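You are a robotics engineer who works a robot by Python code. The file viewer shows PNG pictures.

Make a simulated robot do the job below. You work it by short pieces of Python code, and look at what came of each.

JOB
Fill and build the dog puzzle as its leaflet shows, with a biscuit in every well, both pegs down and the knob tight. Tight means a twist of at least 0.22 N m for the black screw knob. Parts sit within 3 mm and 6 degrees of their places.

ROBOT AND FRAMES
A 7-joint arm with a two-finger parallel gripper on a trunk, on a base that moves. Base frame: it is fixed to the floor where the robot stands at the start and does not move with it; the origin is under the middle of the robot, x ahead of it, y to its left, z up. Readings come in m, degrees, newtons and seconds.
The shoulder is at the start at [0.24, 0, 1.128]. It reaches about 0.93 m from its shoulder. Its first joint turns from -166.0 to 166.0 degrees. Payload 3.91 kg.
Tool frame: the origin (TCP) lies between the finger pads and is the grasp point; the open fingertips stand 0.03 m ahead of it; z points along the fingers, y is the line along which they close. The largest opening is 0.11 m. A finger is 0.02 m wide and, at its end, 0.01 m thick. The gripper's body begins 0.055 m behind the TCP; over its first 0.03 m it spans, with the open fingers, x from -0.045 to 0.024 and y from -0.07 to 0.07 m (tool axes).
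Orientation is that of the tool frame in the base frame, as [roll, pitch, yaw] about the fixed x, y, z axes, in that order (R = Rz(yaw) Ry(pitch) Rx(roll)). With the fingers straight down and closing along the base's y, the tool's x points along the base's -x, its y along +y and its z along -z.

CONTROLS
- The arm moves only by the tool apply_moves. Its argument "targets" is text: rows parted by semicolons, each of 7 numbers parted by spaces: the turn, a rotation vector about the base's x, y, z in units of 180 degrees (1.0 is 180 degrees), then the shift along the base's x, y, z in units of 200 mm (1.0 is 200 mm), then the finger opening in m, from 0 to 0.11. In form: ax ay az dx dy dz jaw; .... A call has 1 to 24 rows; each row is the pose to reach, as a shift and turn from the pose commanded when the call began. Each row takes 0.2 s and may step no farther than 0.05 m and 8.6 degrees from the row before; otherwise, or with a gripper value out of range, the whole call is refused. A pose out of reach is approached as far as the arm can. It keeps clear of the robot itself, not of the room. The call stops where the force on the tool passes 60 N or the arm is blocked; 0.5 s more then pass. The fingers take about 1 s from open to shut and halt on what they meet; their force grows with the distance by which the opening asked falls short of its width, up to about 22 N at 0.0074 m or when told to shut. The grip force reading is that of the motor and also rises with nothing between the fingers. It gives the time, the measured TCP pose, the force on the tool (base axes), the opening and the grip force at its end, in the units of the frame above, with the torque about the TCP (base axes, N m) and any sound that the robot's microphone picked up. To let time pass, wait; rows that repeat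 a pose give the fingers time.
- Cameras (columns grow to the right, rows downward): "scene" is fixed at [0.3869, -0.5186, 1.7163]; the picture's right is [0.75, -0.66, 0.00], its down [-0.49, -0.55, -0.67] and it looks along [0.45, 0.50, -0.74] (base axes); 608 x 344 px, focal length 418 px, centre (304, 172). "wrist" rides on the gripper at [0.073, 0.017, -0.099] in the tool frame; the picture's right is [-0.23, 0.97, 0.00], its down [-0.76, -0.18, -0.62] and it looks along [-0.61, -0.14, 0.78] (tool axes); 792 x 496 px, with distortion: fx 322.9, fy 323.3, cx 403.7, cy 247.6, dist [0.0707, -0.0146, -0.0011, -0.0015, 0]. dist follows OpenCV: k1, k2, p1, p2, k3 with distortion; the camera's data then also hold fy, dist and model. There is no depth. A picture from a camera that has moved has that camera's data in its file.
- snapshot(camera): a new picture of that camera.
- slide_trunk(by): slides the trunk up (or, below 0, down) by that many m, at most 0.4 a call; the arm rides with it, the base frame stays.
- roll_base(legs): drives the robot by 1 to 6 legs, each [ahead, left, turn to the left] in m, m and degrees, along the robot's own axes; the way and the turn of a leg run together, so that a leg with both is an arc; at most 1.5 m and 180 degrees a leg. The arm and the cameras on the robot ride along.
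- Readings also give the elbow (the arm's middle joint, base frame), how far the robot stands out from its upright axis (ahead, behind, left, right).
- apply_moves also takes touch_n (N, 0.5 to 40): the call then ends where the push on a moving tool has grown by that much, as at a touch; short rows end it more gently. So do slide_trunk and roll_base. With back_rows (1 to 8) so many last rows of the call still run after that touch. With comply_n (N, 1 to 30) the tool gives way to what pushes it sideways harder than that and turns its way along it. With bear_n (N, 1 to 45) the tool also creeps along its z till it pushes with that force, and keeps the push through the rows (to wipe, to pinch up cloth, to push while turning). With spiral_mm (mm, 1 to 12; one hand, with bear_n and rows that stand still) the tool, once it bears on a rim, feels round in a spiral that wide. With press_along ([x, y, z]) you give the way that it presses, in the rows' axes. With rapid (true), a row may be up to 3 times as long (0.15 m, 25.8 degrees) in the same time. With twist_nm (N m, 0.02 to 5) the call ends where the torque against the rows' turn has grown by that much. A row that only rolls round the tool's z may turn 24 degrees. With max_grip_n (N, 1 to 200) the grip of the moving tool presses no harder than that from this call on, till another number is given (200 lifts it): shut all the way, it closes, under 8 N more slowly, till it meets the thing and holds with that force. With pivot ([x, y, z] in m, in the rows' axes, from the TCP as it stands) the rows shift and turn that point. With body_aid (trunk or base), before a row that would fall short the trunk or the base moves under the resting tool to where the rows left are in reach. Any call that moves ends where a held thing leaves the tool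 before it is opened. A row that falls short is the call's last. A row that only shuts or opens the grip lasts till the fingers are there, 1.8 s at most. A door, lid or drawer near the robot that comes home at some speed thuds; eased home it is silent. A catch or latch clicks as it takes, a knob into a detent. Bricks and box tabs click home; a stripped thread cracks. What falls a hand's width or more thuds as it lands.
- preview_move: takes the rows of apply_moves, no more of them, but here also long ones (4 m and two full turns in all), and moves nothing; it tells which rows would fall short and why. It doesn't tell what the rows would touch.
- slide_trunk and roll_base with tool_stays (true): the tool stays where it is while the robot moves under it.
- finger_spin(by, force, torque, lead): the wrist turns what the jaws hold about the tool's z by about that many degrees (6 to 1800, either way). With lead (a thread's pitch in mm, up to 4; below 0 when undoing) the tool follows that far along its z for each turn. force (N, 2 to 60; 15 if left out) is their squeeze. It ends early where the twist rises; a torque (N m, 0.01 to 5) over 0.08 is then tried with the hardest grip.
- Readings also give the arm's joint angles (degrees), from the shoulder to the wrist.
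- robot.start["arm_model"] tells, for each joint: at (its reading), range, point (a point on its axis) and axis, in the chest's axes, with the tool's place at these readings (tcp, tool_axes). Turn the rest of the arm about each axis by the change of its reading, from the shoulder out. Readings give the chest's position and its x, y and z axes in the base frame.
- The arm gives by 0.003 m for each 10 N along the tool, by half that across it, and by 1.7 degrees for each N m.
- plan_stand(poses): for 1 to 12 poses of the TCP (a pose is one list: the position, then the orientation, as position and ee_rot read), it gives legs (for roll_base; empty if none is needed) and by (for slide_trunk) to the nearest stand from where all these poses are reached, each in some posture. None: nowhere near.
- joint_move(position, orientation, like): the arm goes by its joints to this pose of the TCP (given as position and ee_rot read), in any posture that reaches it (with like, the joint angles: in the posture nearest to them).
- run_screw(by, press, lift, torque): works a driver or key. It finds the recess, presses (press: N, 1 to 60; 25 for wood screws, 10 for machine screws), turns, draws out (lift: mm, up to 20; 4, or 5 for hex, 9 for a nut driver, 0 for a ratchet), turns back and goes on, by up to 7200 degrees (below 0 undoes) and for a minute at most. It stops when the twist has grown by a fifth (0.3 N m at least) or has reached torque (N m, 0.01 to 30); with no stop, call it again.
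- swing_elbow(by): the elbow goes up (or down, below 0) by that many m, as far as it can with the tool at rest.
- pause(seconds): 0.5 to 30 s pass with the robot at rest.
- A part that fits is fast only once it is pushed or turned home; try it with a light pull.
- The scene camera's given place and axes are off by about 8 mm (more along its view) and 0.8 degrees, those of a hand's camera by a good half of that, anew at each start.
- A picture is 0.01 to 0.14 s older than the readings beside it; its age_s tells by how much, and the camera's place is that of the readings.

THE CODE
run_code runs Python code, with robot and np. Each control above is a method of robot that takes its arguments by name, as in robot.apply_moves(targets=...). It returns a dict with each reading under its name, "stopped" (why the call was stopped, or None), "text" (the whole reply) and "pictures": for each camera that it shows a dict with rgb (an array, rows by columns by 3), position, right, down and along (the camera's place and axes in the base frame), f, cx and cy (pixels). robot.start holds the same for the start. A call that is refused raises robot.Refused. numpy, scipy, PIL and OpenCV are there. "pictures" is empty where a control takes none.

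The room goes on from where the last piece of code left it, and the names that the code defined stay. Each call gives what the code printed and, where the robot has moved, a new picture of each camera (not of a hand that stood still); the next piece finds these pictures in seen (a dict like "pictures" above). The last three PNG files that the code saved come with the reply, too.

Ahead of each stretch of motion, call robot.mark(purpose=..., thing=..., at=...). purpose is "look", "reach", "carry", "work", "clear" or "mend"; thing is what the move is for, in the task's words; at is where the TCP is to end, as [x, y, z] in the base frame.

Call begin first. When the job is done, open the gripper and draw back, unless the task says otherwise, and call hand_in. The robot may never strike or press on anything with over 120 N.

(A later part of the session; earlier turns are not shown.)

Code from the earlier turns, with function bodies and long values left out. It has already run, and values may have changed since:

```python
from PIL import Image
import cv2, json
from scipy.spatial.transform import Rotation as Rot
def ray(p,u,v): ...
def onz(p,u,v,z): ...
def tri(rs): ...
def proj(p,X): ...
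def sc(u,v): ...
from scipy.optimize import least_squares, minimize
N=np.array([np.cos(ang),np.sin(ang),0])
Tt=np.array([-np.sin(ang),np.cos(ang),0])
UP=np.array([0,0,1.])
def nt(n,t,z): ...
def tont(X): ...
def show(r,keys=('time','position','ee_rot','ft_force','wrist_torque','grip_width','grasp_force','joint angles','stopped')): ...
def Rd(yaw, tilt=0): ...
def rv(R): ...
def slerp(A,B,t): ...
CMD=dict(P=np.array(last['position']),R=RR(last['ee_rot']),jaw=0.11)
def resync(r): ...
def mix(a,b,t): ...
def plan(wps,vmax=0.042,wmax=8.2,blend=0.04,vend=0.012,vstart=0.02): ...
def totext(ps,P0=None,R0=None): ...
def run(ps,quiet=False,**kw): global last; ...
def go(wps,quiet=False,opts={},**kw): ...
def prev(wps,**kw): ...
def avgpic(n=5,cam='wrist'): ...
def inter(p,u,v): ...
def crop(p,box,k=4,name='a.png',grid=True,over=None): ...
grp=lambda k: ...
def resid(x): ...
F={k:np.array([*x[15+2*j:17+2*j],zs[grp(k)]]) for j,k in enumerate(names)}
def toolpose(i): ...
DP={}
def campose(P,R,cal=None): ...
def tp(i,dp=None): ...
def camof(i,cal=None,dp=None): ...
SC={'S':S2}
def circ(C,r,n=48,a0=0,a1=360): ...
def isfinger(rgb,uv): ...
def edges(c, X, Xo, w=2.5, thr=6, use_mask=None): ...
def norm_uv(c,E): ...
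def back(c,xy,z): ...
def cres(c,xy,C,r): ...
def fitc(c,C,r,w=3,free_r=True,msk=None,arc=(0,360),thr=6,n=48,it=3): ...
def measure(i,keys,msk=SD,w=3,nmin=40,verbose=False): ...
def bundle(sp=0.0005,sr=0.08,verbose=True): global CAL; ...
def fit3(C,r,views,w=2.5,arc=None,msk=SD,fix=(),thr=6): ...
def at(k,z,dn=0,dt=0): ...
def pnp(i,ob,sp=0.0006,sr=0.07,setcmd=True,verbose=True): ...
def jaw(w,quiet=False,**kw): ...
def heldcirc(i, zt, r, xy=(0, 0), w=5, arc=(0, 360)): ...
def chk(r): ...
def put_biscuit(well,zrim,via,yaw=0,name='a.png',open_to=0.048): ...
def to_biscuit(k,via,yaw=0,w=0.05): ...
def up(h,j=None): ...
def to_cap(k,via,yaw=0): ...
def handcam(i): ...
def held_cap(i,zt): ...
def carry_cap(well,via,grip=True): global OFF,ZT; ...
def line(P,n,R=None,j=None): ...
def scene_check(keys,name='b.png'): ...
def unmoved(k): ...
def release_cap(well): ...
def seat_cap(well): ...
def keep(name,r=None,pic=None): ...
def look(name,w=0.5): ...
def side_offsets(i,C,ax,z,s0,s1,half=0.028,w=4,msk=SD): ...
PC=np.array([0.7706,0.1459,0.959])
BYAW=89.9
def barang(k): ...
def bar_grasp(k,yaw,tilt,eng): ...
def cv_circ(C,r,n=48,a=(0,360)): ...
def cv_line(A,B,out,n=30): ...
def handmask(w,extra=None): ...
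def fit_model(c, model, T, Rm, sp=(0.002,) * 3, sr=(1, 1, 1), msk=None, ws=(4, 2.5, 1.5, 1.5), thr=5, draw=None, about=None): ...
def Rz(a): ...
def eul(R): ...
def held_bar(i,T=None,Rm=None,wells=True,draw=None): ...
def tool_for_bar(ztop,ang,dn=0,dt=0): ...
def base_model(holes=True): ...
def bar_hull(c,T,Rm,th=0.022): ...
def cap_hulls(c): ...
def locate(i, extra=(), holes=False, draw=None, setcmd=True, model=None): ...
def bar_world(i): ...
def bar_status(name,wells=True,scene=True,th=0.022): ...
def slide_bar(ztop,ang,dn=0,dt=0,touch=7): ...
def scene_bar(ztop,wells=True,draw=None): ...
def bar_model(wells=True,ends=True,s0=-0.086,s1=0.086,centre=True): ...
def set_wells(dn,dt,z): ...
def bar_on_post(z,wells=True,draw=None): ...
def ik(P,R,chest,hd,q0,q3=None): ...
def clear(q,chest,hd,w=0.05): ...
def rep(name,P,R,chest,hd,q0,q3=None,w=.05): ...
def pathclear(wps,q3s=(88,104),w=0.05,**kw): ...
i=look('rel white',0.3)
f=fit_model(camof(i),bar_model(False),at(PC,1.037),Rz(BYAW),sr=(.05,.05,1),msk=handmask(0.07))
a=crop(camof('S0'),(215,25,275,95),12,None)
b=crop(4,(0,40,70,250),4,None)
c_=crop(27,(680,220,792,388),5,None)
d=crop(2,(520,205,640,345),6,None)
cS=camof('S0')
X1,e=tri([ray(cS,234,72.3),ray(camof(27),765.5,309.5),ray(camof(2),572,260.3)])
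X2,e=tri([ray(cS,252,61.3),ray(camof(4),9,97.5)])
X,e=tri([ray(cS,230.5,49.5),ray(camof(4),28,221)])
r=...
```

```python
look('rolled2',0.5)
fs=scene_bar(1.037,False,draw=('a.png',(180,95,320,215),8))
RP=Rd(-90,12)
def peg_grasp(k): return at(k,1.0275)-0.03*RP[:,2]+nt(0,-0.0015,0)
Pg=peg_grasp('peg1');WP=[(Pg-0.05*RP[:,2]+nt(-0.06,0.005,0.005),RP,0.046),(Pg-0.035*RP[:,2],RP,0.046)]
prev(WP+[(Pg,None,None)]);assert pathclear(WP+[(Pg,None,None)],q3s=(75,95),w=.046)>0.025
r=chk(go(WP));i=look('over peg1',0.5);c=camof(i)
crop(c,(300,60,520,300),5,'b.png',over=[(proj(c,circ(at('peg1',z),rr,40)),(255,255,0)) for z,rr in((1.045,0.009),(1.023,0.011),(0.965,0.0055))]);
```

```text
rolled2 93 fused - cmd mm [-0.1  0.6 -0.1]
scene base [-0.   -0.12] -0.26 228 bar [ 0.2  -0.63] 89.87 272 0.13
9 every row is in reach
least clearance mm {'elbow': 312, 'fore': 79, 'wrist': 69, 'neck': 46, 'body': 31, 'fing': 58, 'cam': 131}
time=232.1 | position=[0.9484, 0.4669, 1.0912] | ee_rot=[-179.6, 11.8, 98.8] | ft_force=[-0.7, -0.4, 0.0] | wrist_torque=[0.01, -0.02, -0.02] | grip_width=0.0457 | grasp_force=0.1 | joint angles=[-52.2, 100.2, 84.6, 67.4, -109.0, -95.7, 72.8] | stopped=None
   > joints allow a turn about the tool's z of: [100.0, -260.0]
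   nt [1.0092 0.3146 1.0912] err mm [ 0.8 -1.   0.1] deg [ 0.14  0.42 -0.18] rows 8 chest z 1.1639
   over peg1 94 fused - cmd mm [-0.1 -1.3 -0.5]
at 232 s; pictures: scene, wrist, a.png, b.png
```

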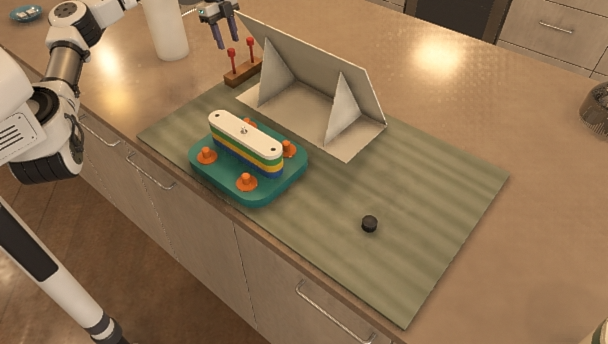

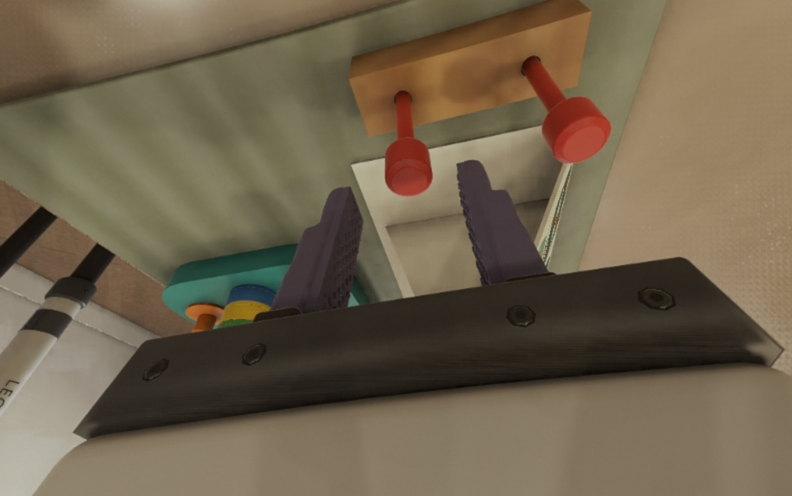

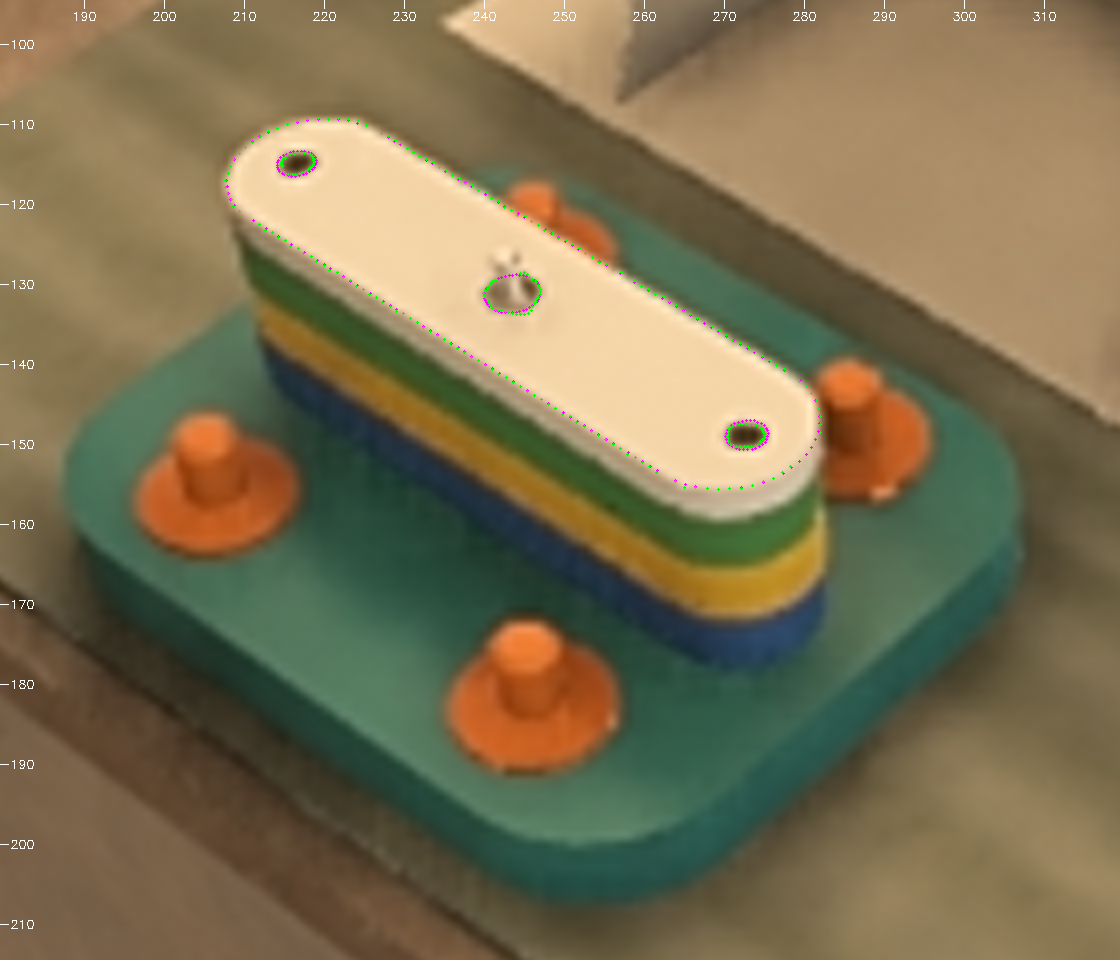

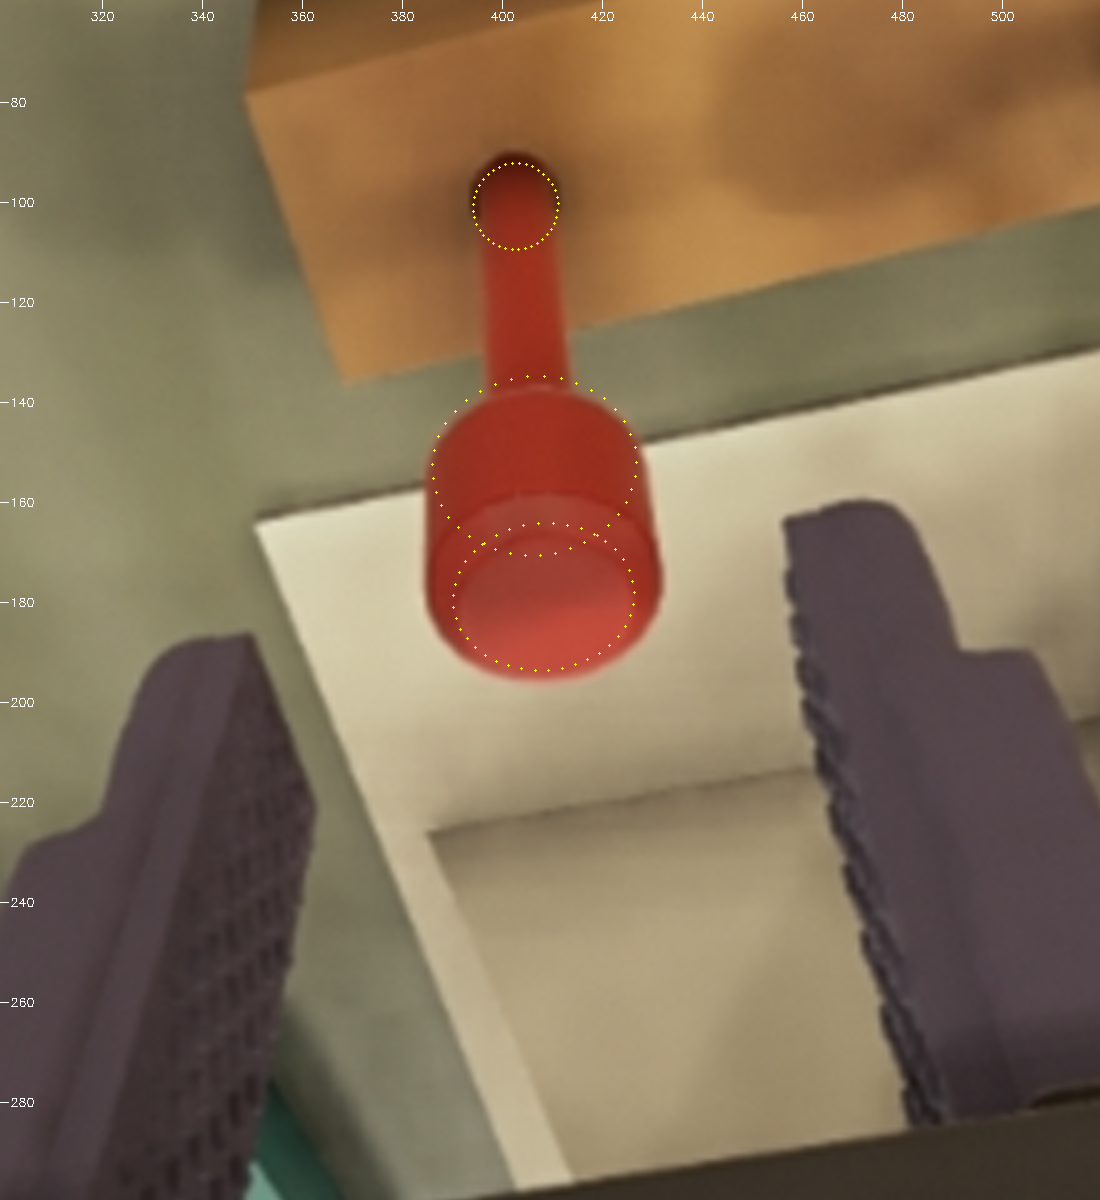

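```python
def redness(c):
    c=dict(c);a=c['rgb'].astype(np.float32);k=255*(a[...,0]-a[...,1])/(a[...,0]+a[...,1]+20);c['rgb']=np.dstack([k,k,k]);return c
c=camof(i)
for k in('peg1','peg2'):
    print(k,'hole',tont(fit3(at(k,0.9645),0.006,(i,),2,(-100,100),msk=None,fix=(2,))[0][:3]),fit3(at(k,0.9645),0.006,(i,),2,(-100,100),msk=None,fix=(2,)))
    x=fit3(at(k,1.046),0.009,(i,),3,msk=None,fix=(0,1))[0];x=fit3(x[:3],x[3],(i,),2,msk=None,fix=(2,));print('top',tont(x[0][:3]),x)
    x=fit3(at(k,1.025),0.012,(i,),3,(-85,85),msk=None,fix=(0,1));print('head bottom',x)
    x=fit3(at(k,1.043),0.012,(i,),3,(-85,85),msk=None,fix=(0,1));print('head shoulder',x)
def sil(c,A,Bp,r,n=30):
    # the two outline lines of a cylinder from A to B, as seen by camera c
    A=np.array(A,float);Bp=np.array(Bp,float);ax=(Bp-A)/np.linalg.norm(Bp-A);v=c['position']-A;v-=ax*(v@ax);d=np.linalg.norm(v);v/=d;w=np.cross(ax,v);out=[]
    for sg in(-1,1):
        o=v*r/d+sg*w*np.sqrt(1-(r/d)**2);out.append(cv_line(A+r*o,Bp+r*o,o,n))
    return out
for k in('peg1','peg2'):
    for X,Xo in sil(c,at(k,0.972),at(k,1.0),0.0045):
        E,ok=edges(redness(c),X,Xo,3);d=[]
        for u,v in E[ok]:
            o,dd=ray(c,u,v);nn=np.cross(dd,UP);nn/=np.linalg.norm(nn);d.append((o-F[k])@nn*1e3)
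        print(k,np.round(d[::5],2))
```

```text
peg1 hole [1.0087 0.3042 0.9645] (array([0.9494, 0.4566, 0.9645, 0.006 ]), 0.08, 44)
top [1.0087 0.3037 1.0474] (array([0.9495, 0.4561, 1.0474, 0.0086]), 0.17, 35)
head bottom (array([0.9494, 0.456 , 1.0269, 0.0118]), 0.09, 37)
head shoulder (array([0.9494, 0.456 , 1.0448, 0.0119]), 0.15, 37)
peg2 hole [1.088  0.3044 0.9645] (array([1.0278, 0.4691, 0.9645, 0.0058]), 0.05, 44)
top [1.0884 0.3037 1.0471] (array([1.0284, 0.4684, 1.0471, 0.0087]), 0.21, 37)
head bottom (array([1.0279, 0.4683, 1.0277, 0.0123]), 0.07, 26)
head shoulder (array([1.0279, 0.4683, 1.0453, 0.0124]), 0.16, 32)
peg1 [-4.76 -4.59 -4.55 -4.49 -4.48 -4.6 ]
peg1 [4.63 4.5  4.53 4.43 4.46 4.61]
peg2 [-5.19 -5.12 -5.16 -5.04 -5.07 -5.13]
peg2 [4.05 4.12 4.16 4.07 4.13 4.03]
at 232 s; pictures: none, as the robot has not moved
```

```python
F['peg1']=nt(1.0087,0.304,0.9645);F['peg2']=nt(1.0881,0.3041,0.9645)
def peg_grasp(k): return at(k,1.0315)-0.03*RP[:,2]+nt(0,0.001,0)
Pg=peg_grasp('peg1');r=chk(go([(Pg,RP,0.046)],True));r=jaw(0.0,max_grip_n=200);assert 0.02<r['grip_width']<0.026
i=look('grip peg1',0.4);c=camof(i)
for k in('peg1','peg2'): x=fit3(at(k,0.9645),0.006,(i,),2,(-100,100),msk=None,fix=(2,3));print(k,(tont(x[0][:3]-F[k])*1e3).round(2),x[1:])
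crop(c,(330,60,490,260),5,'b.png',over=[(proj(c,circ(at('peg1',z),rr,40)),(255,255,0)) for z,rr in((1.047,0.009),(1.027,0.012),(0.9645,0.006))]);
```

```text
time=234.1 | position=[0.9502, 0.4633, 1.0611] | ee_rot=[179.8, 12.2, 98.7] | ft_force=[-0.2, 0.4, 0.5] | wrist_torque=[0.01, 0.02, 0.02] | grip_width=0.0224 | grasp_force=22.0 | joint angles=[-52.7, 97.4, 85.2, 69.2, -106.9, -93.3, 72.3] | stopped=None
   > mean force: [0.14, 0.08, -0.02]
   > joints allow a turn about the tool's z of: [100.0, -260.0]
   nt [1.0104 0.3107 1.0611] err mm [ 1.8 -0.2  0.3] deg [-0.17 -0.22 -0.16] rows 1 chest z 1.1639
   grip peg1 95 fused - cmd mm [1.9 0.4 0.4]
peg1 [ 0.79 -0.54 -0.  ] (0.12, 43)
peg2 [ 1.06 -0.7  -0.  ] (0.09, 42)
at 234 s; pictures: scene, wrist, b.png
```

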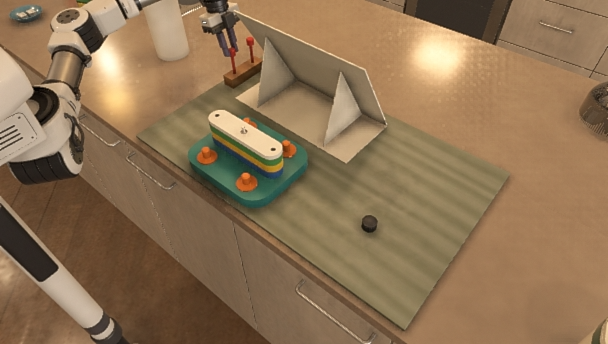

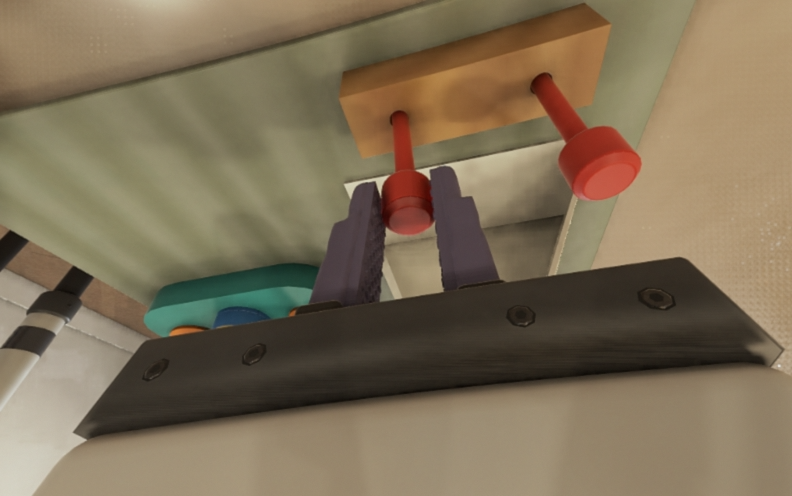

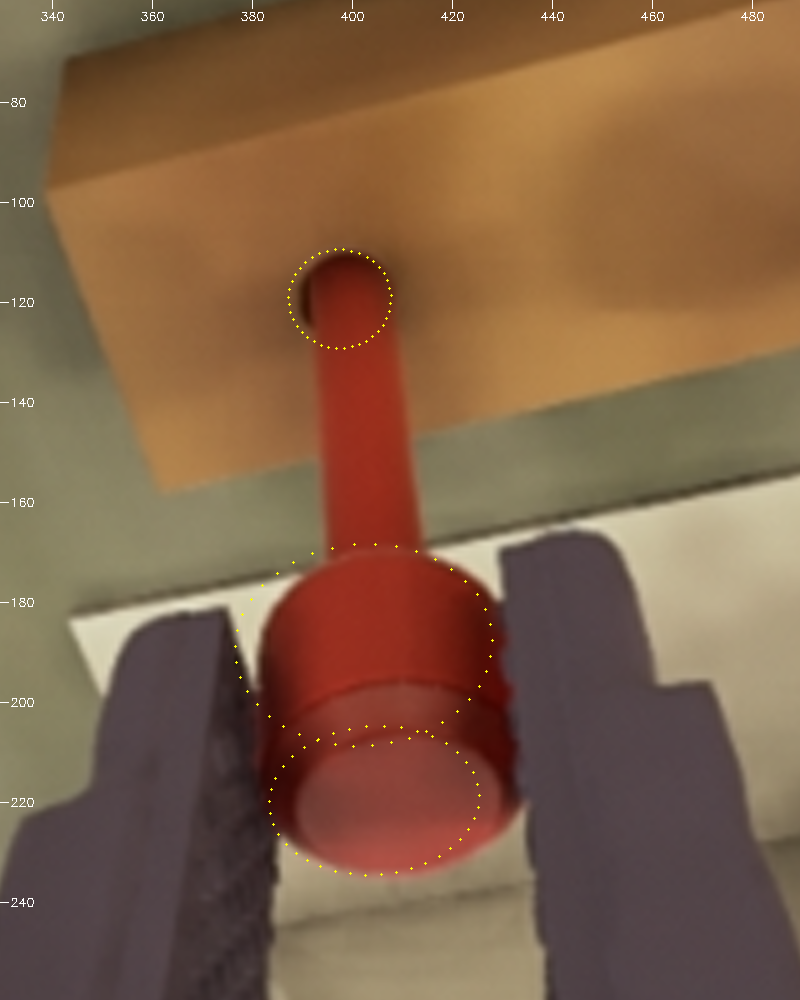

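```python
P,R=tp(i);TIP=R.T@(at('peg1',0.9325,0.0015,-0.0003)-P)
F['lidR']=at(PC,1.037)-0.096*Rz(BYAW)[:,0];F['lidL']=at(PC,1.037)+0.096*Rz(BYAW)[:,0]
def carry_peg(hole,via):
    Ph=at(hole,1.048)-RP@TIP;Pe=at(hole,0.943)-RP@TIP
    P0=CMD['P'].copy();lift=[(P0+[-0.0005,0,h],CMD['R'],0.0) for h in(0.008,0.02,0.034)]
    CMD['P']=lift[-1][0];WP=[up(0.03)]+via+[(Ph+[0,0,0.02],RP,None),(Ph,RP,None)]
    ps=lift+plan(WP,vstart=0.016);ok=pathclear(WP,q3s=(70,90),w=.024)>0.025;CMD['P']=P0
    print(robot.preview_move(targets=totext(ps[-24:]))['text']);assert ok
    robot.mark(purpose='carry',thing='peg',at=Pe.tolist())
    return chk(run(ps))
r=carry_peg('lidR',[(nt(0.86,0.31,1.17),RP,None),(nt(0.83,0.1,1.20),None,None)])
i=keep('hover peg1');SC['now']=avgpic(3,'scene')
a=crop(i,(300,40,500,260),4,None);b=crop(camof('now'),(235,85,315,173),10,None)
Image.fromarray(np.hstack([a,b])).save('a.png')
```

```text
least clearance mm {'elbow': 253, 'fore': 118, 'wrist': 112, 'neck': 53, 'body': 33, 'fing': 53, 'cam': 131}
every row is in reach
time=238.3 | position=[0.785, 0.0595, 1.1766] | ee_rot=[179.8, 11.8, 98.7] | ft_force=[-0.5, 0.5, 0.1] | wrist_torque=[-0.03, 0.01, 0.0] | grip_width=0.0224 | grasp_force=22.4 | joint angles=[-33.8, 108.3, 68.7, 111.7, -116.5, -89.9, 6.3] | stopped=None
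   > joints allow a turn about the tool's z of: [170.0, -180.0]
   nt [ 0.7848 -0.0627  1.1766] err mm [ 0.   1.2 -0.2] deg [ 0.23 -0.16 -0.16] rows 19 chest z 1.1629
at 238 s; pictures: scene, wrist, a.png
```

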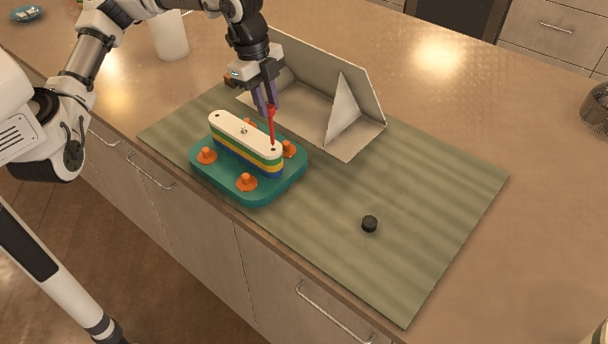

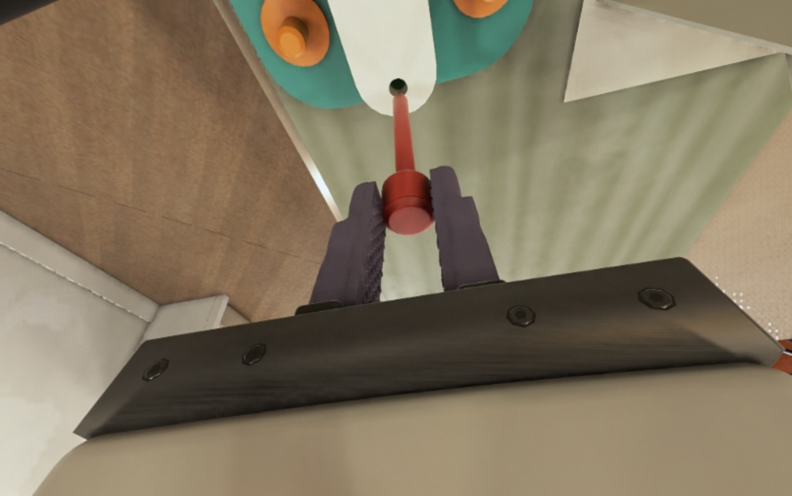

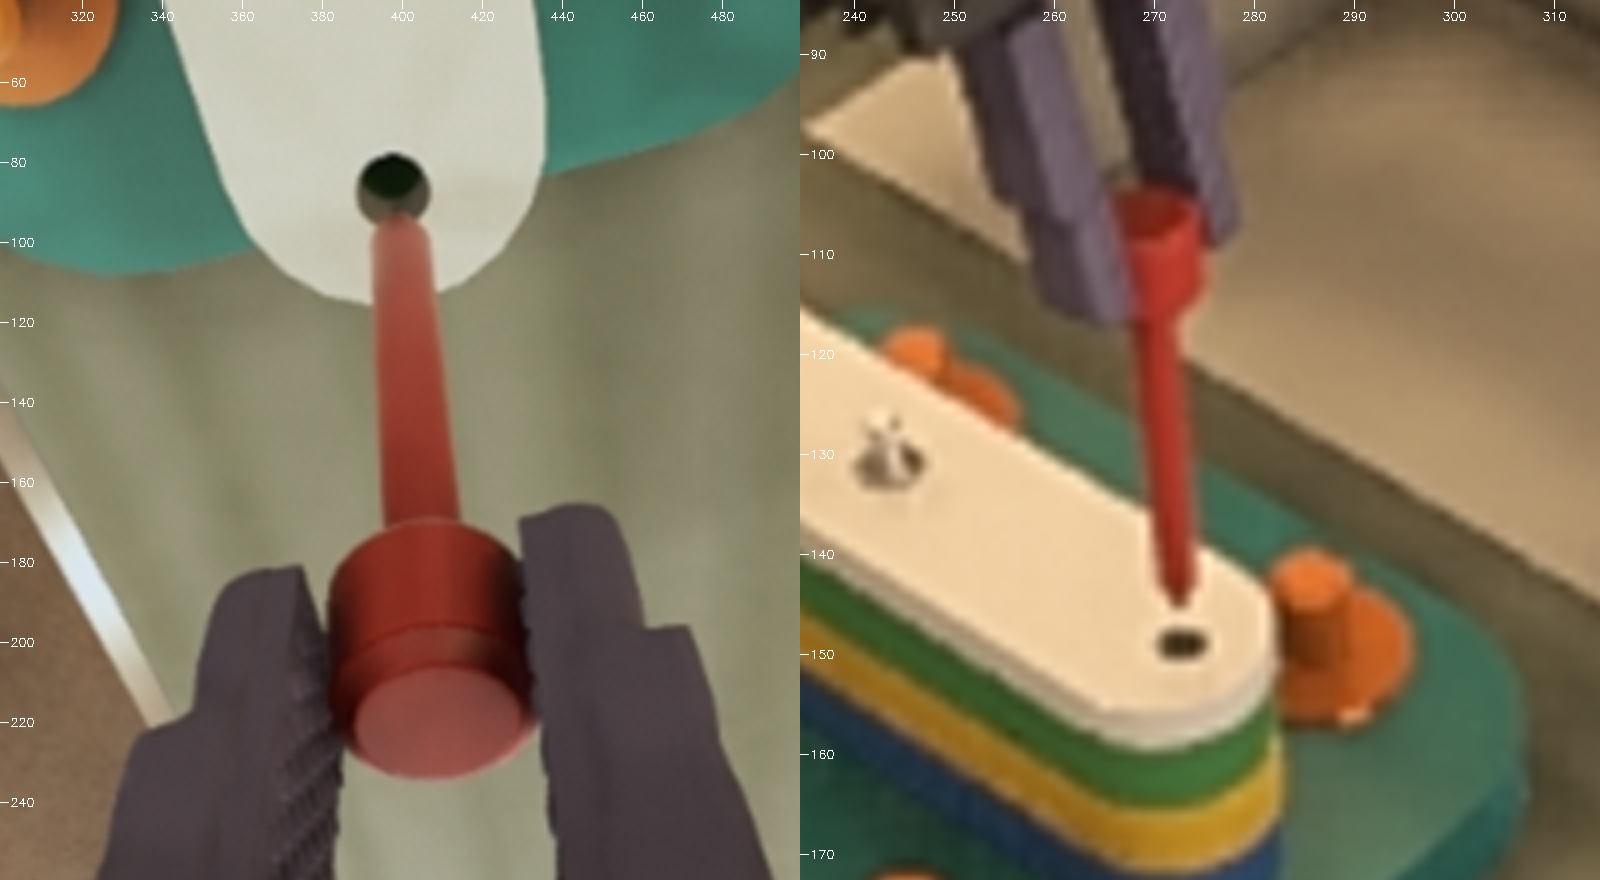

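```python
def stack_model():
    m=base_model(False)
    for X,Xo in bar_model(False,centre=False): m.append((X@Rz(90-8.9).T+[0.0001,-0.0003,0.078],Xo@Rz(90-8.9).T+[0.0001,-0.0003,0.078]))
    return m
def peg_axis(i,hole,ztip,use_scene=True):
    DP.pop(i,None);P,R=tp(i);c=camof(i);tip=P+R@TIP
    hull=proj(c,np.vstack([circ(tip,0.005,12),circ(tip+[0,0,.094],0.005,12)]));hull2=proj(c,np.vstack([circ(tip+[0,0,.094],0.013,12),circ(tip+[0,0,.115],0.013,12)]))
    locate(i,[hull,hull2],model=stack_model());c=camof(i);P,R=tp(i);tip=P+R@TIP
    h=fitc(c,F[hole],0.006,2,free_r=False);print('hole - map',(tont(h['C']-F[hole])*1e3).round(2),h['n'])
    cs=camof('now');hs=fitc(cs,F[hole],0.0055,1.5);print('scene hole - map',(tont(hs['C']-F[hole])*1e3).round(2),hs['n'])
    cs=dict(cs);cs['position']=cs['position']+(h['C']-hs['C'])
    x=np.array([tip[0],tip[1],0,0]);z0=tip[2]
    A=lambda x,dz:np.array([x[0]+x[2]*dz,x[1]+x[3]*dz,z0+dz])
    for w in(3,2,1.5):
        data=[]
        for cc,(a,b) in((c,(0.01,0.065)),(cs,(0.012,0.075))) if use_scene else ((c,(0.01,0.065)),):
            for X,Xo in sil(cc,A(x,a),A(x,b),0.0045):
                E,ok=edges(redness(cc),X,Xo,w if cc is c else 1.5);xy=norm_uv(cc,E[ok]);d=xy[:,:1]*cc['right']+xy[:,1:]*cc['down']+cc['along']
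                data.append((cc['position'],d,cc is c))
        def res(y):
            o=[];ax=np.array([y[2],y[3],1])
            for o0,d,isw in data:
                nn=np.cross(d,ax);nn/=np.linalg.norm(nn,axis=1)[:,None];o.append((np.abs(nn@(o0-A(y,0)))-(y[4] if isw else y[5]))/(1e-4 if isw else 4e-4))
            o.append([y[2]/0.02,y[3]/0.02,(y[0]-tip[0])/0.003,(y[1]-tip[1])/0.003])
            return np.concatenate(o)
        o=least_squares(res,[*x,0.0045,0.0045],loss='soft_l1',x_scale=[1e-3,1e-3,1e-2,1e-2,1e-3,1e-3]);x=o.x[:4]
    e=A(x,0)-h['C'];lean=np.array([x[2],x[3],0])
    print('tip - hole nt mm',(tont(e)*1e3).round(2),'lean deg nt',np.degrees(tont(lean)).round(2)[:2],'radii',(o.x[4:]*1e3).round(2),'tip - assumed',(tont(A(x,0)-tip)*1e3).round(2))
    g=fitc(c,A(x,0.1145),0.0087,3,free_r=False);print('head top vs axis',None if g is None else ((tont(g['C']-A(x,0.1145))*1e3).round(2),g['n']))
    return A(x,0),lean,h['C']
tipw,lean,hc=peg_axis(i,'lidR',1.048)
```

```text
locate 96 [-0.23 -0.14  0.35] [ 0.01 -0.06  0.01] 127 128 0.15 | pose - cmd [-0.3  0.6 -0.3]
hole - map [ 0.12 -0.27  0.  ] 40
scene hole - map [-0.23 -0.39  0.  ] 48
tip - hole nt mm [ 0.23 -1.85 10.63] lean deg nt [0.14 1.42] radii [4.57 4.69] tip - assumed [ 0.09 -3.17  0.  ]
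head top vs axis (array([-0.15, -0.88,  0.  ]), 35)
at 238 s; pictures: none, as the robot has not moved
```

```python
def insert_peg(i,hole,tipw,lean):
    global TIP
    P,R=tp(i);TIP=R.T@(tipw-P)
    Rn=Rot.from_rotvec(np.cross(lean+UP,UP)).as_matrix()@R
    ps=[(at(hole,z)-Rn@TIP,Rn,0.0) for z in(1.045,1.041,1.036,1.028,1.016,1.004,0.992,0.98,0.968,0.958,0.951,0.946,0.943,0.9415)]
    r=run(ps,touch_n=7);j=keep('peg in');P,R=tp(j);print('tip z',(P+R@TIP)[2]);return j
j=insert_peg(i,'lidR',tipw+nt(0,0.0005,0),lean*0.65)
```

```text
time=243.2 | position=[0.7847, 0.0578, 1.0714] | ee_rot=[-180.0, 11.0, 98.8] | ft_force=[-0.1, -0.6, 0.0] | wrist_torque=[-0.05, 0.01, -0.01] | grip_width=0.0224 | grasp_force=21.9 | joint angles=[-34.4, 102.4, 79.8, 119.0, -106.7, -81.7, 4.4] | stopped=None
   > joints allow a turn about the tool's z of: [170.0, -180.0]
   nt [ 0.7842 -0.0643  1.0714] err mm [ 0.5 -0.6  0.9] deg [-0.15  0.29 -0.02] rows 14 chest z 1.1628
tip z 0.9427028291929209
at 243 s; pictures: scene, wrist
```

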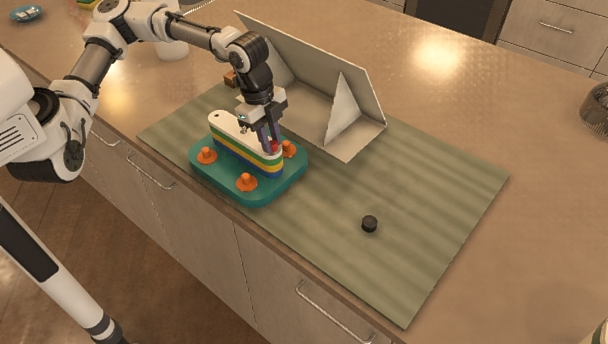

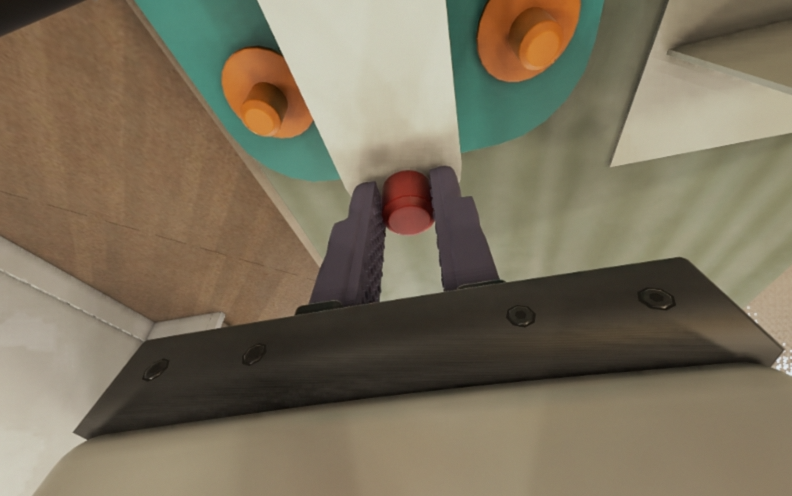

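```python
robot.mark(purpose='work',thing='peg',at=(CMD['P']-[0,0,0.001]).tolist())
r=run([(CMD['P'],CMD['R'],0.0)]*3,bear_n=6,press_along=[0,0,-1]);j=keep('peg home');P,R=tp(j);print('tip z',(P+R@TIP)[2])
```

```text
time=244.0 | position=[0.7845, 0.0581, 1.071] | ee_rot=[179.8, 10.9, 98.9] | ft_force=[-0.4, 0.0, 6.5] | wrist_torque=[0.01, -0.04, 0.04] | grip_width=0.0224 | grasp_force=22.0 | joint angles=[-34.4, 102.3, 79.9, 119.1, -106.3, -81.6, 4.3] | stopped=None
   > mean force: [0.04, -0.23, 4.57]
   > joints allow a turn about the tool's z of: [170.0, -180.0]
   nt [ 0.784 -0.064  1.071] err mm [ 0.3 -0.3  0.5] deg [-0.02  0.12  0.12] rows 3 chest z 1.163
tip z 0.942118201251557
at 244 s; pictures: scene, wrist
```

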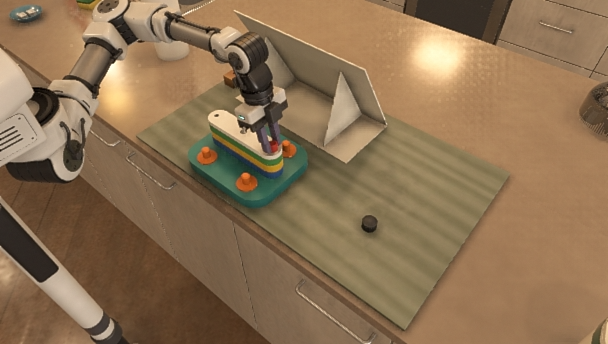

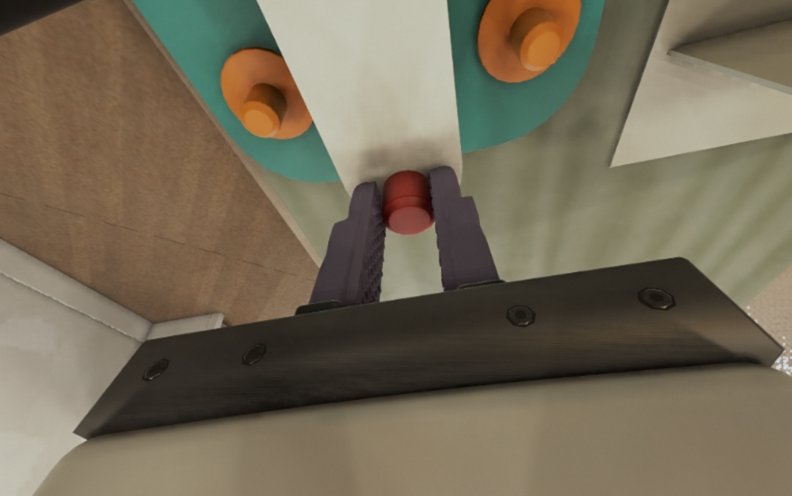

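```python
robot.mark(purpose='clear',thing='peg',at=(CMD['P']+[0,0,0.05]).tolist())
r=jaw(0.046,True);i=look('rel peg1',0.5);crop(i,(320,120,500,260),4,'a.png')
Pg=peg_grasp('peg2')
WP=[up(0.05),(nt(0.82,0.2,1.125),RP,None),(nt(0.90,0.325,1.12),None,None),(Pg-0.05*RP[:,2]+nt(-0.03,0.003,0),RP,0.046),(Pg-0.032*RP[:,2],RP,0.046)]
prev(WP+[(Pg,None,None)]);assert pathclear(WP+[(Pg,None,None)],q3s=(75,95),w=.046)>0.025
robot.mark(purpose='reach',thing='peg',at=Pg.tolist())
r=chk(go(WP));i=look('over peg2',0.5);c=camof(i)
x=fit3(at('peg2',0.9645),0.006,(i,),2,(-100,100),msk=None,fix=(2,3));print((tont(x[0][:3]-F['peg2'])*1e3).round(2),x[1:])
x=fit3(at('peg2',1.047),0.0087,(i,),3,msk=None,fix=(2,3));print((tont(x[0][:3]-F['peg2'])*1e3).round(2),x[1:])
```

```text
rel peg1 99 fused - cmd mm [-0.2  0.2  0.4]
19 every row is in reach
least clearance mm {'elbow': 208, 'fore': 67, 'wrist': 105, 'neck': 64, 'body': 35, 'fing': 54, 'cam': 130}
time=249.3 | position=[1.0266, 0.4845, 1.0898] | ee_rot=[180.0, 12.0, 98.8] | ft_force=[0.4, 0.1, 0.1] | wrist_torque=[-0.06, -0.02, -0.01] | grip_width=0.0457 | grasp_force=0.1 | joint angles=[-31.2, 98.4, 81.7, 29.7, -99.3, -101.5, 89.2] | stopped=None
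   > joints allow a turn about the tool's z of: [80.0, -260.0]
   nt [1.0892 0.3198 1.0898] err mm [ 0.8  2.  -2.3] deg [-0.  -0.  -0.1] rows 18 chest z 1.1628
   over peg2 100 fused - cmd mm [ 0.6  1.8 -2.4]
[ 1.42  0.45 -0.  ] (0.09, 44)
[ 1.28  0.03 82.5 ] (0.22, 31)
at 249 s; pictures: scene, wrist, a.png
```

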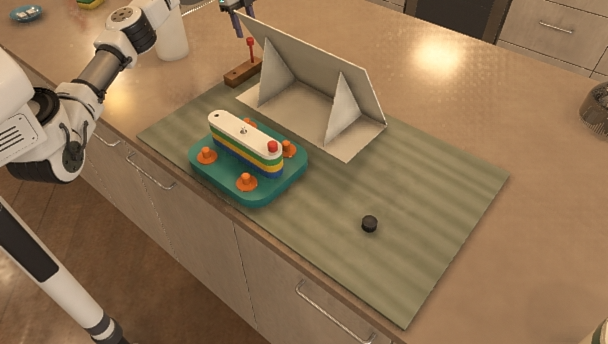

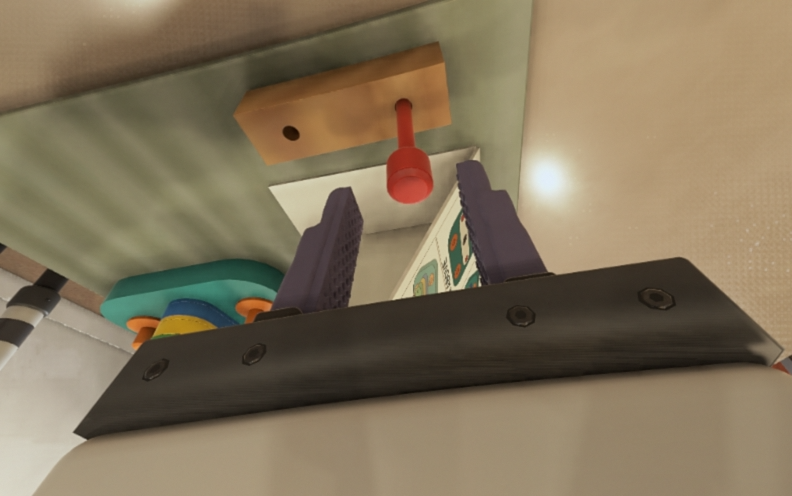

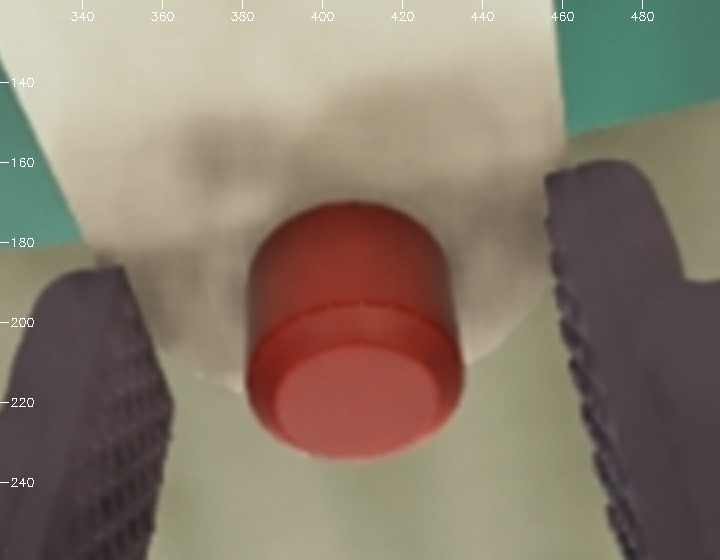

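```python
F['peg2']=F['peg2']+nt(0.0008,0,0);Pg=peg_grasp('peg2')
r=chk(go([(Pg,RP,0.046)],True));r=jaw(0.0,max_grip_n=200);assert 0.02<r['grip_width']<0.026
i=look('grip peg2',0.4);P,R=tp(i);c=camof(i)
g=fitc(c,at('peg2',1.047),0.0087,4,free_r=False);print((tont(g['C']-F['peg2'])*1e3).round(2),g['n'])
TIP=R.T@(at(g['C'],0.9325)-P)
r=carry_peg('lidL',[(nt(0.87,0.315,1.175),RP,None),(nt(0.80,0.19,1.197),None,None)])
i=keep('hover peg2');SC['now']=avgpic(3,'scene')
a=crop(i,(300,40,500,260),4,None);b=crop(camof('now'),(180,50,260,138),10,None)
Image.fromarray(np.hstack([a,b])).save('a.png')
tipw,lean,hc=peg_axis(i,'lidL',1.048)
```

```text
time=251.4 | position=[1.0271, 0.4761, 1.0583] | ee_rot=[179.9, 12.0, 98.9] | ft_force=[0.3, -0.5, 1.1] | wrist_torque=[0.0, 0.01, 0.0] | grip_width=0.0226 | grasp_force=22.1 | joint angles=[-33.7, 95.4, 81.2, 36.0, -98.1, -98.8, 86.1] | stopped=None
   > mean force: [0.33, -0.07, -0.1]
   > joints allow a turn about the tool's z of: [80.0, -260.0]
   nt [1.0884 0.3115 1.0583] err mm [-0.5  0.  -2.5] deg [ 0.02 -0.1   0.02] rows 1 chest z 1.1628
   grip peg2 101 fused - cmd mm [ 0.   0.2 -2. ]
[-0.02 -0.33 82.5 ] 31
least clearance mm {'elbow': 203, 'fore': 89, 'wrist': 131, 'neck': 64, 'body': 35, 'fing': 52, 'cam': 140}
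every row is in reach
time=255.2 | position=[0.755, 0.2507, 1.1741] | ee_rot=[-179.9, 11.9, 99.0] | ft_force=[0.1, -0.1, -0.2] | wrist_torque=[-0.02, -0.01, 0.01] | grip_width=0.0226 | grasp_force=21.7 | joint angles=[-66.4, 107.9, 65.4, 119.4, -124.3, -90.9, 30.0] | stopped=None
   > joints allow a turn about the tool's z of: [150.0, -50.0]
   nt [0.7847 0.1309 1.1741] err mm [ 0.1  2.  -0.2] deg [0.08 0.11 0.08] rows 17 chest z 1.1633
locate 102 [-0.26 -0.74  0.57] [-0.02  0.1  -0.06] 193 206 0.12 | pose - cmd [-0.6  1.1 -0.4]
hole - map [ 0.03 -0.16  0.  ] 38
scene hole - map [-0.57 -0.21  0.  ] 48
tip - hole nt mm [-0.36  1.19 10.56] lean deg nt [0.02 0.13] radii [4.4  4.26] tip - assumed [ 0.6  -0.27  0.  ]
head top vs axis (array([-0.13, -0.41,  0.  ]), 41)
at 255 s; pictures: scene, wrist, a.png
```

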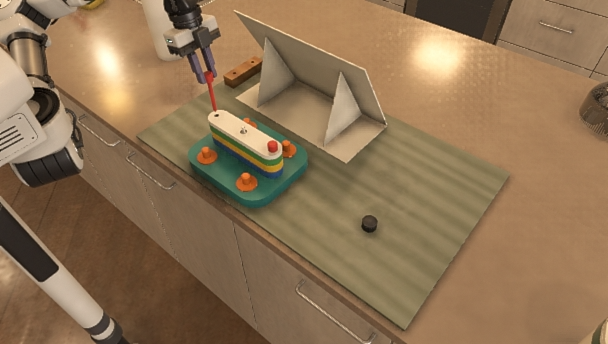

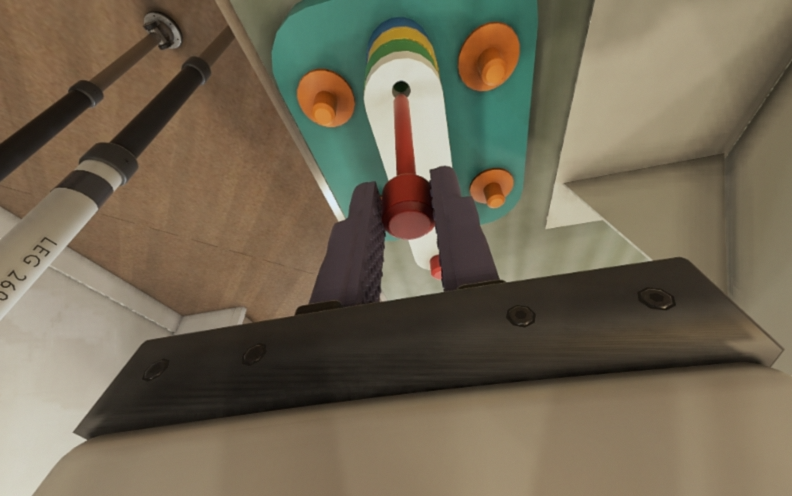

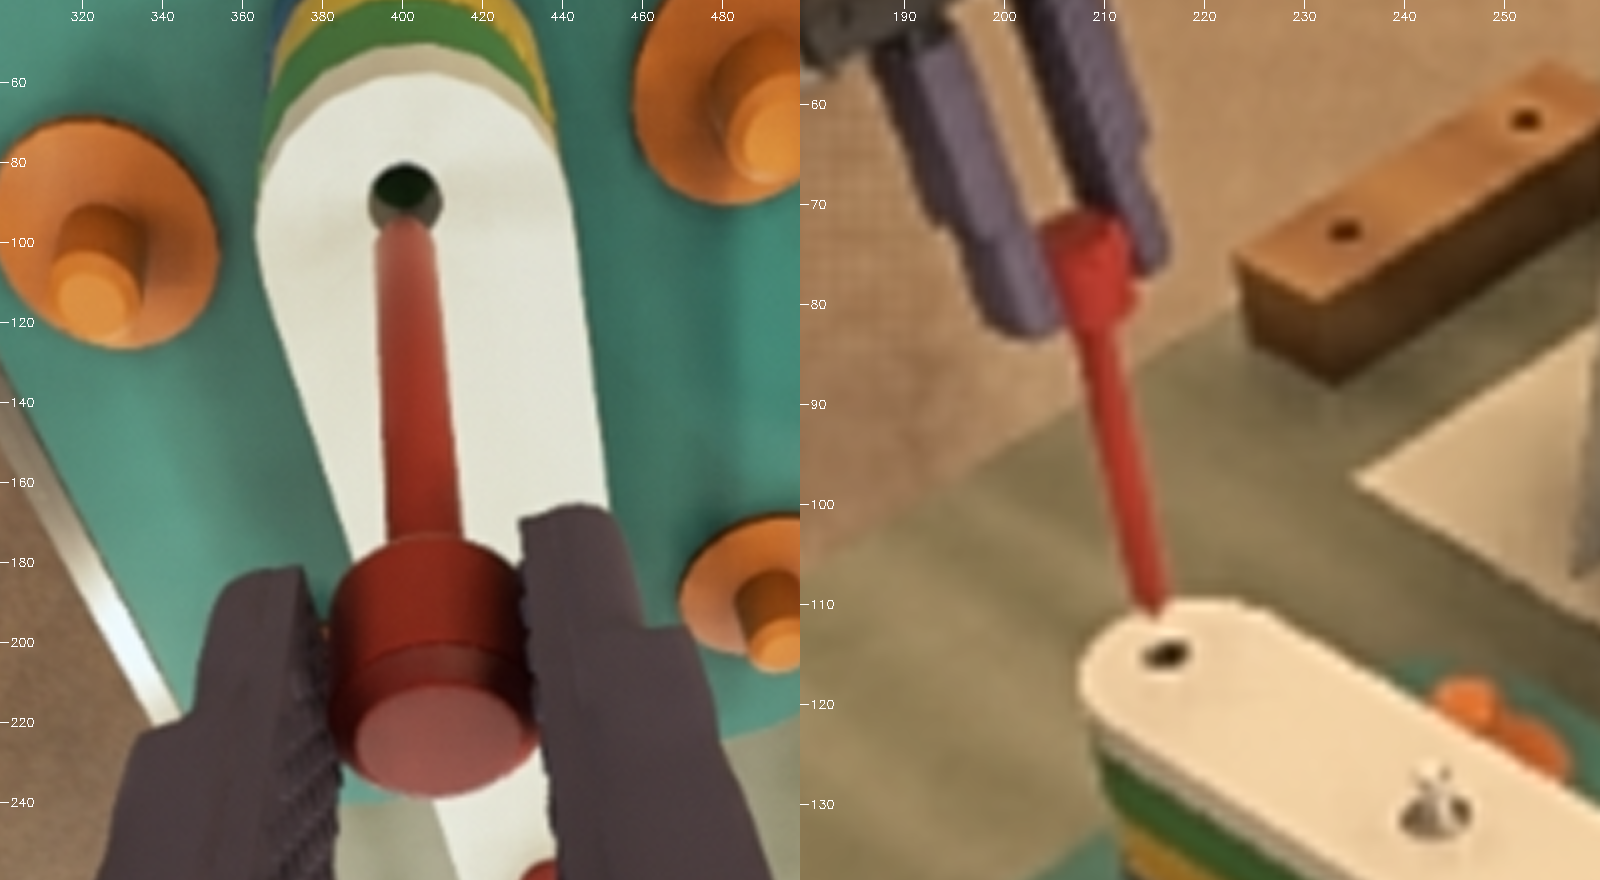

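```python
def insert_peg(i,hole,tipw,lean):
    global TIP
    P,R=tp(i);TIP=R.T@(tipw-P)
    Rn=Rot.from_rotvec(np.cross(lean+UP,UP)).as_matrix()@R
    ps=[(at(hole,z)-Rn@TIP,Rn,0.0) for z in(1.045,1.041,1.036,1.028,1.016,1.004,0.992,0.98,0.968,0.958,0.951,0.946,0.943,0.941,0.940)]
    r=run(ps,touch_n=7);j=keep('peg in');P,R=tp(j);print('tip z',(P+R@TIP)[2]);return j
j=insert_peg(i,'lidL',tipw+nt(0,-0.0003,0),lean*0)
```

```text
time=260.8 | position=[0.7546, 0.2479, 1.0685] | ee_rot=[-179.9, 11.9, 98.9] | ft_force=[0.1, -0.5, 1.1] | wrist_torque=[0.0, 0.0, -0.05] | grip_width=0.0226 | grasp_force=21.8 | joint angles=[-66.8, 101.7, 77.7, 127.1, -112.6, -82.0, 28.7] | stopped=stopped in row 15: the force on the tool changed by as much as was asked; the commanded pose now lies on the row's line, as far along as the tool got
   > joints allow a turn about the tool's z of: [150.0, -110.0]
   > stopped in row 15: the force on the tool changed by as much as was asked; the commanded pose now lies on the row's line, as far along as the tool got
   nt [0.7839 0.1282 1.0685] err mm [-0.1 -1.3  2.2] deg [ 0.09 -0.1  -0.05] rows 15 chest z 1.163
tip z 0.9422807334014763
at 261 s; pictures: scene, wrist
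```

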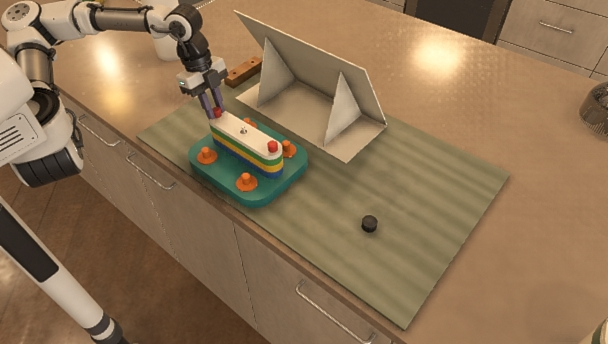

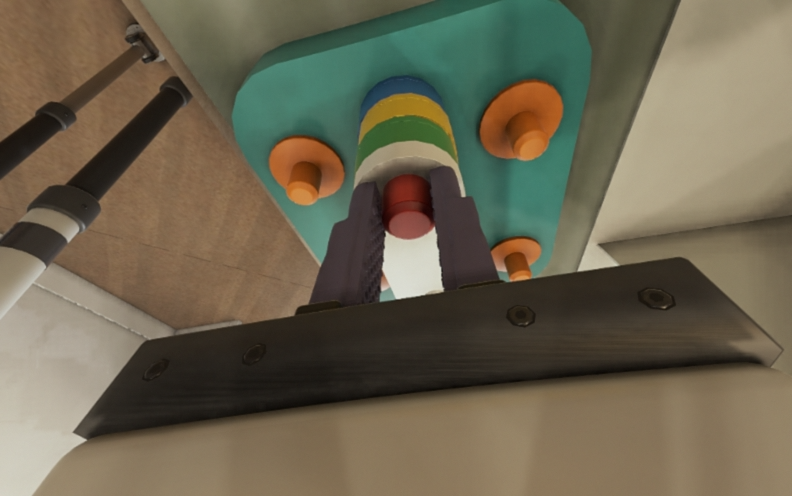

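```python
robot.mark(purpose='clear',thing='peg',at=(CMD['P']+[0,0,0.05]).tolist())
r=jaw(0.046,True);i=look('rel peg2',0.5)
F['knob']=np.array([0.8545,-0.199,0.949])
def rect(i,C,z,half=0.028,k=12):
    c=camof(i);g=np.linspace(-half,half,int(2*half*1e3*k));a,b=np.meshgrid(-g,-g)
    X=at(C,z)+b.reshape(-1,1)*N+a.reshape(-1,1)*Tt;uv=proj(c,X).reshape(len(g),len(g),2).astype(np.float32)
    im=cv2.remap(c['rgb'],uv[...,0],uv[...,1],cv2.INTER_CUBIC);return (255*(im/255.)**0.55).astype(np.uint8)
row1=np.hstack([rect(j,F['knob'],0.949) for j in(8,25,6)])
a=crop(27,(0,55,96,135),7,None);b=crop(63,(365,225,461,305),7,None);c_=crop(72,(520,170,616,250),7,None)
row2=np.hstack([a,b,c_]);w=min(row1.shape[1],row2.shape[1])
Image.fromarray(np.vstack([row1[:,:w],row2[:,:w]])).save('a.png')
```

```text
rel peg2 104 fused - cmd mm [-0.2 -0.2  0.1]
at 262 s; pictures: scene, wrist
```

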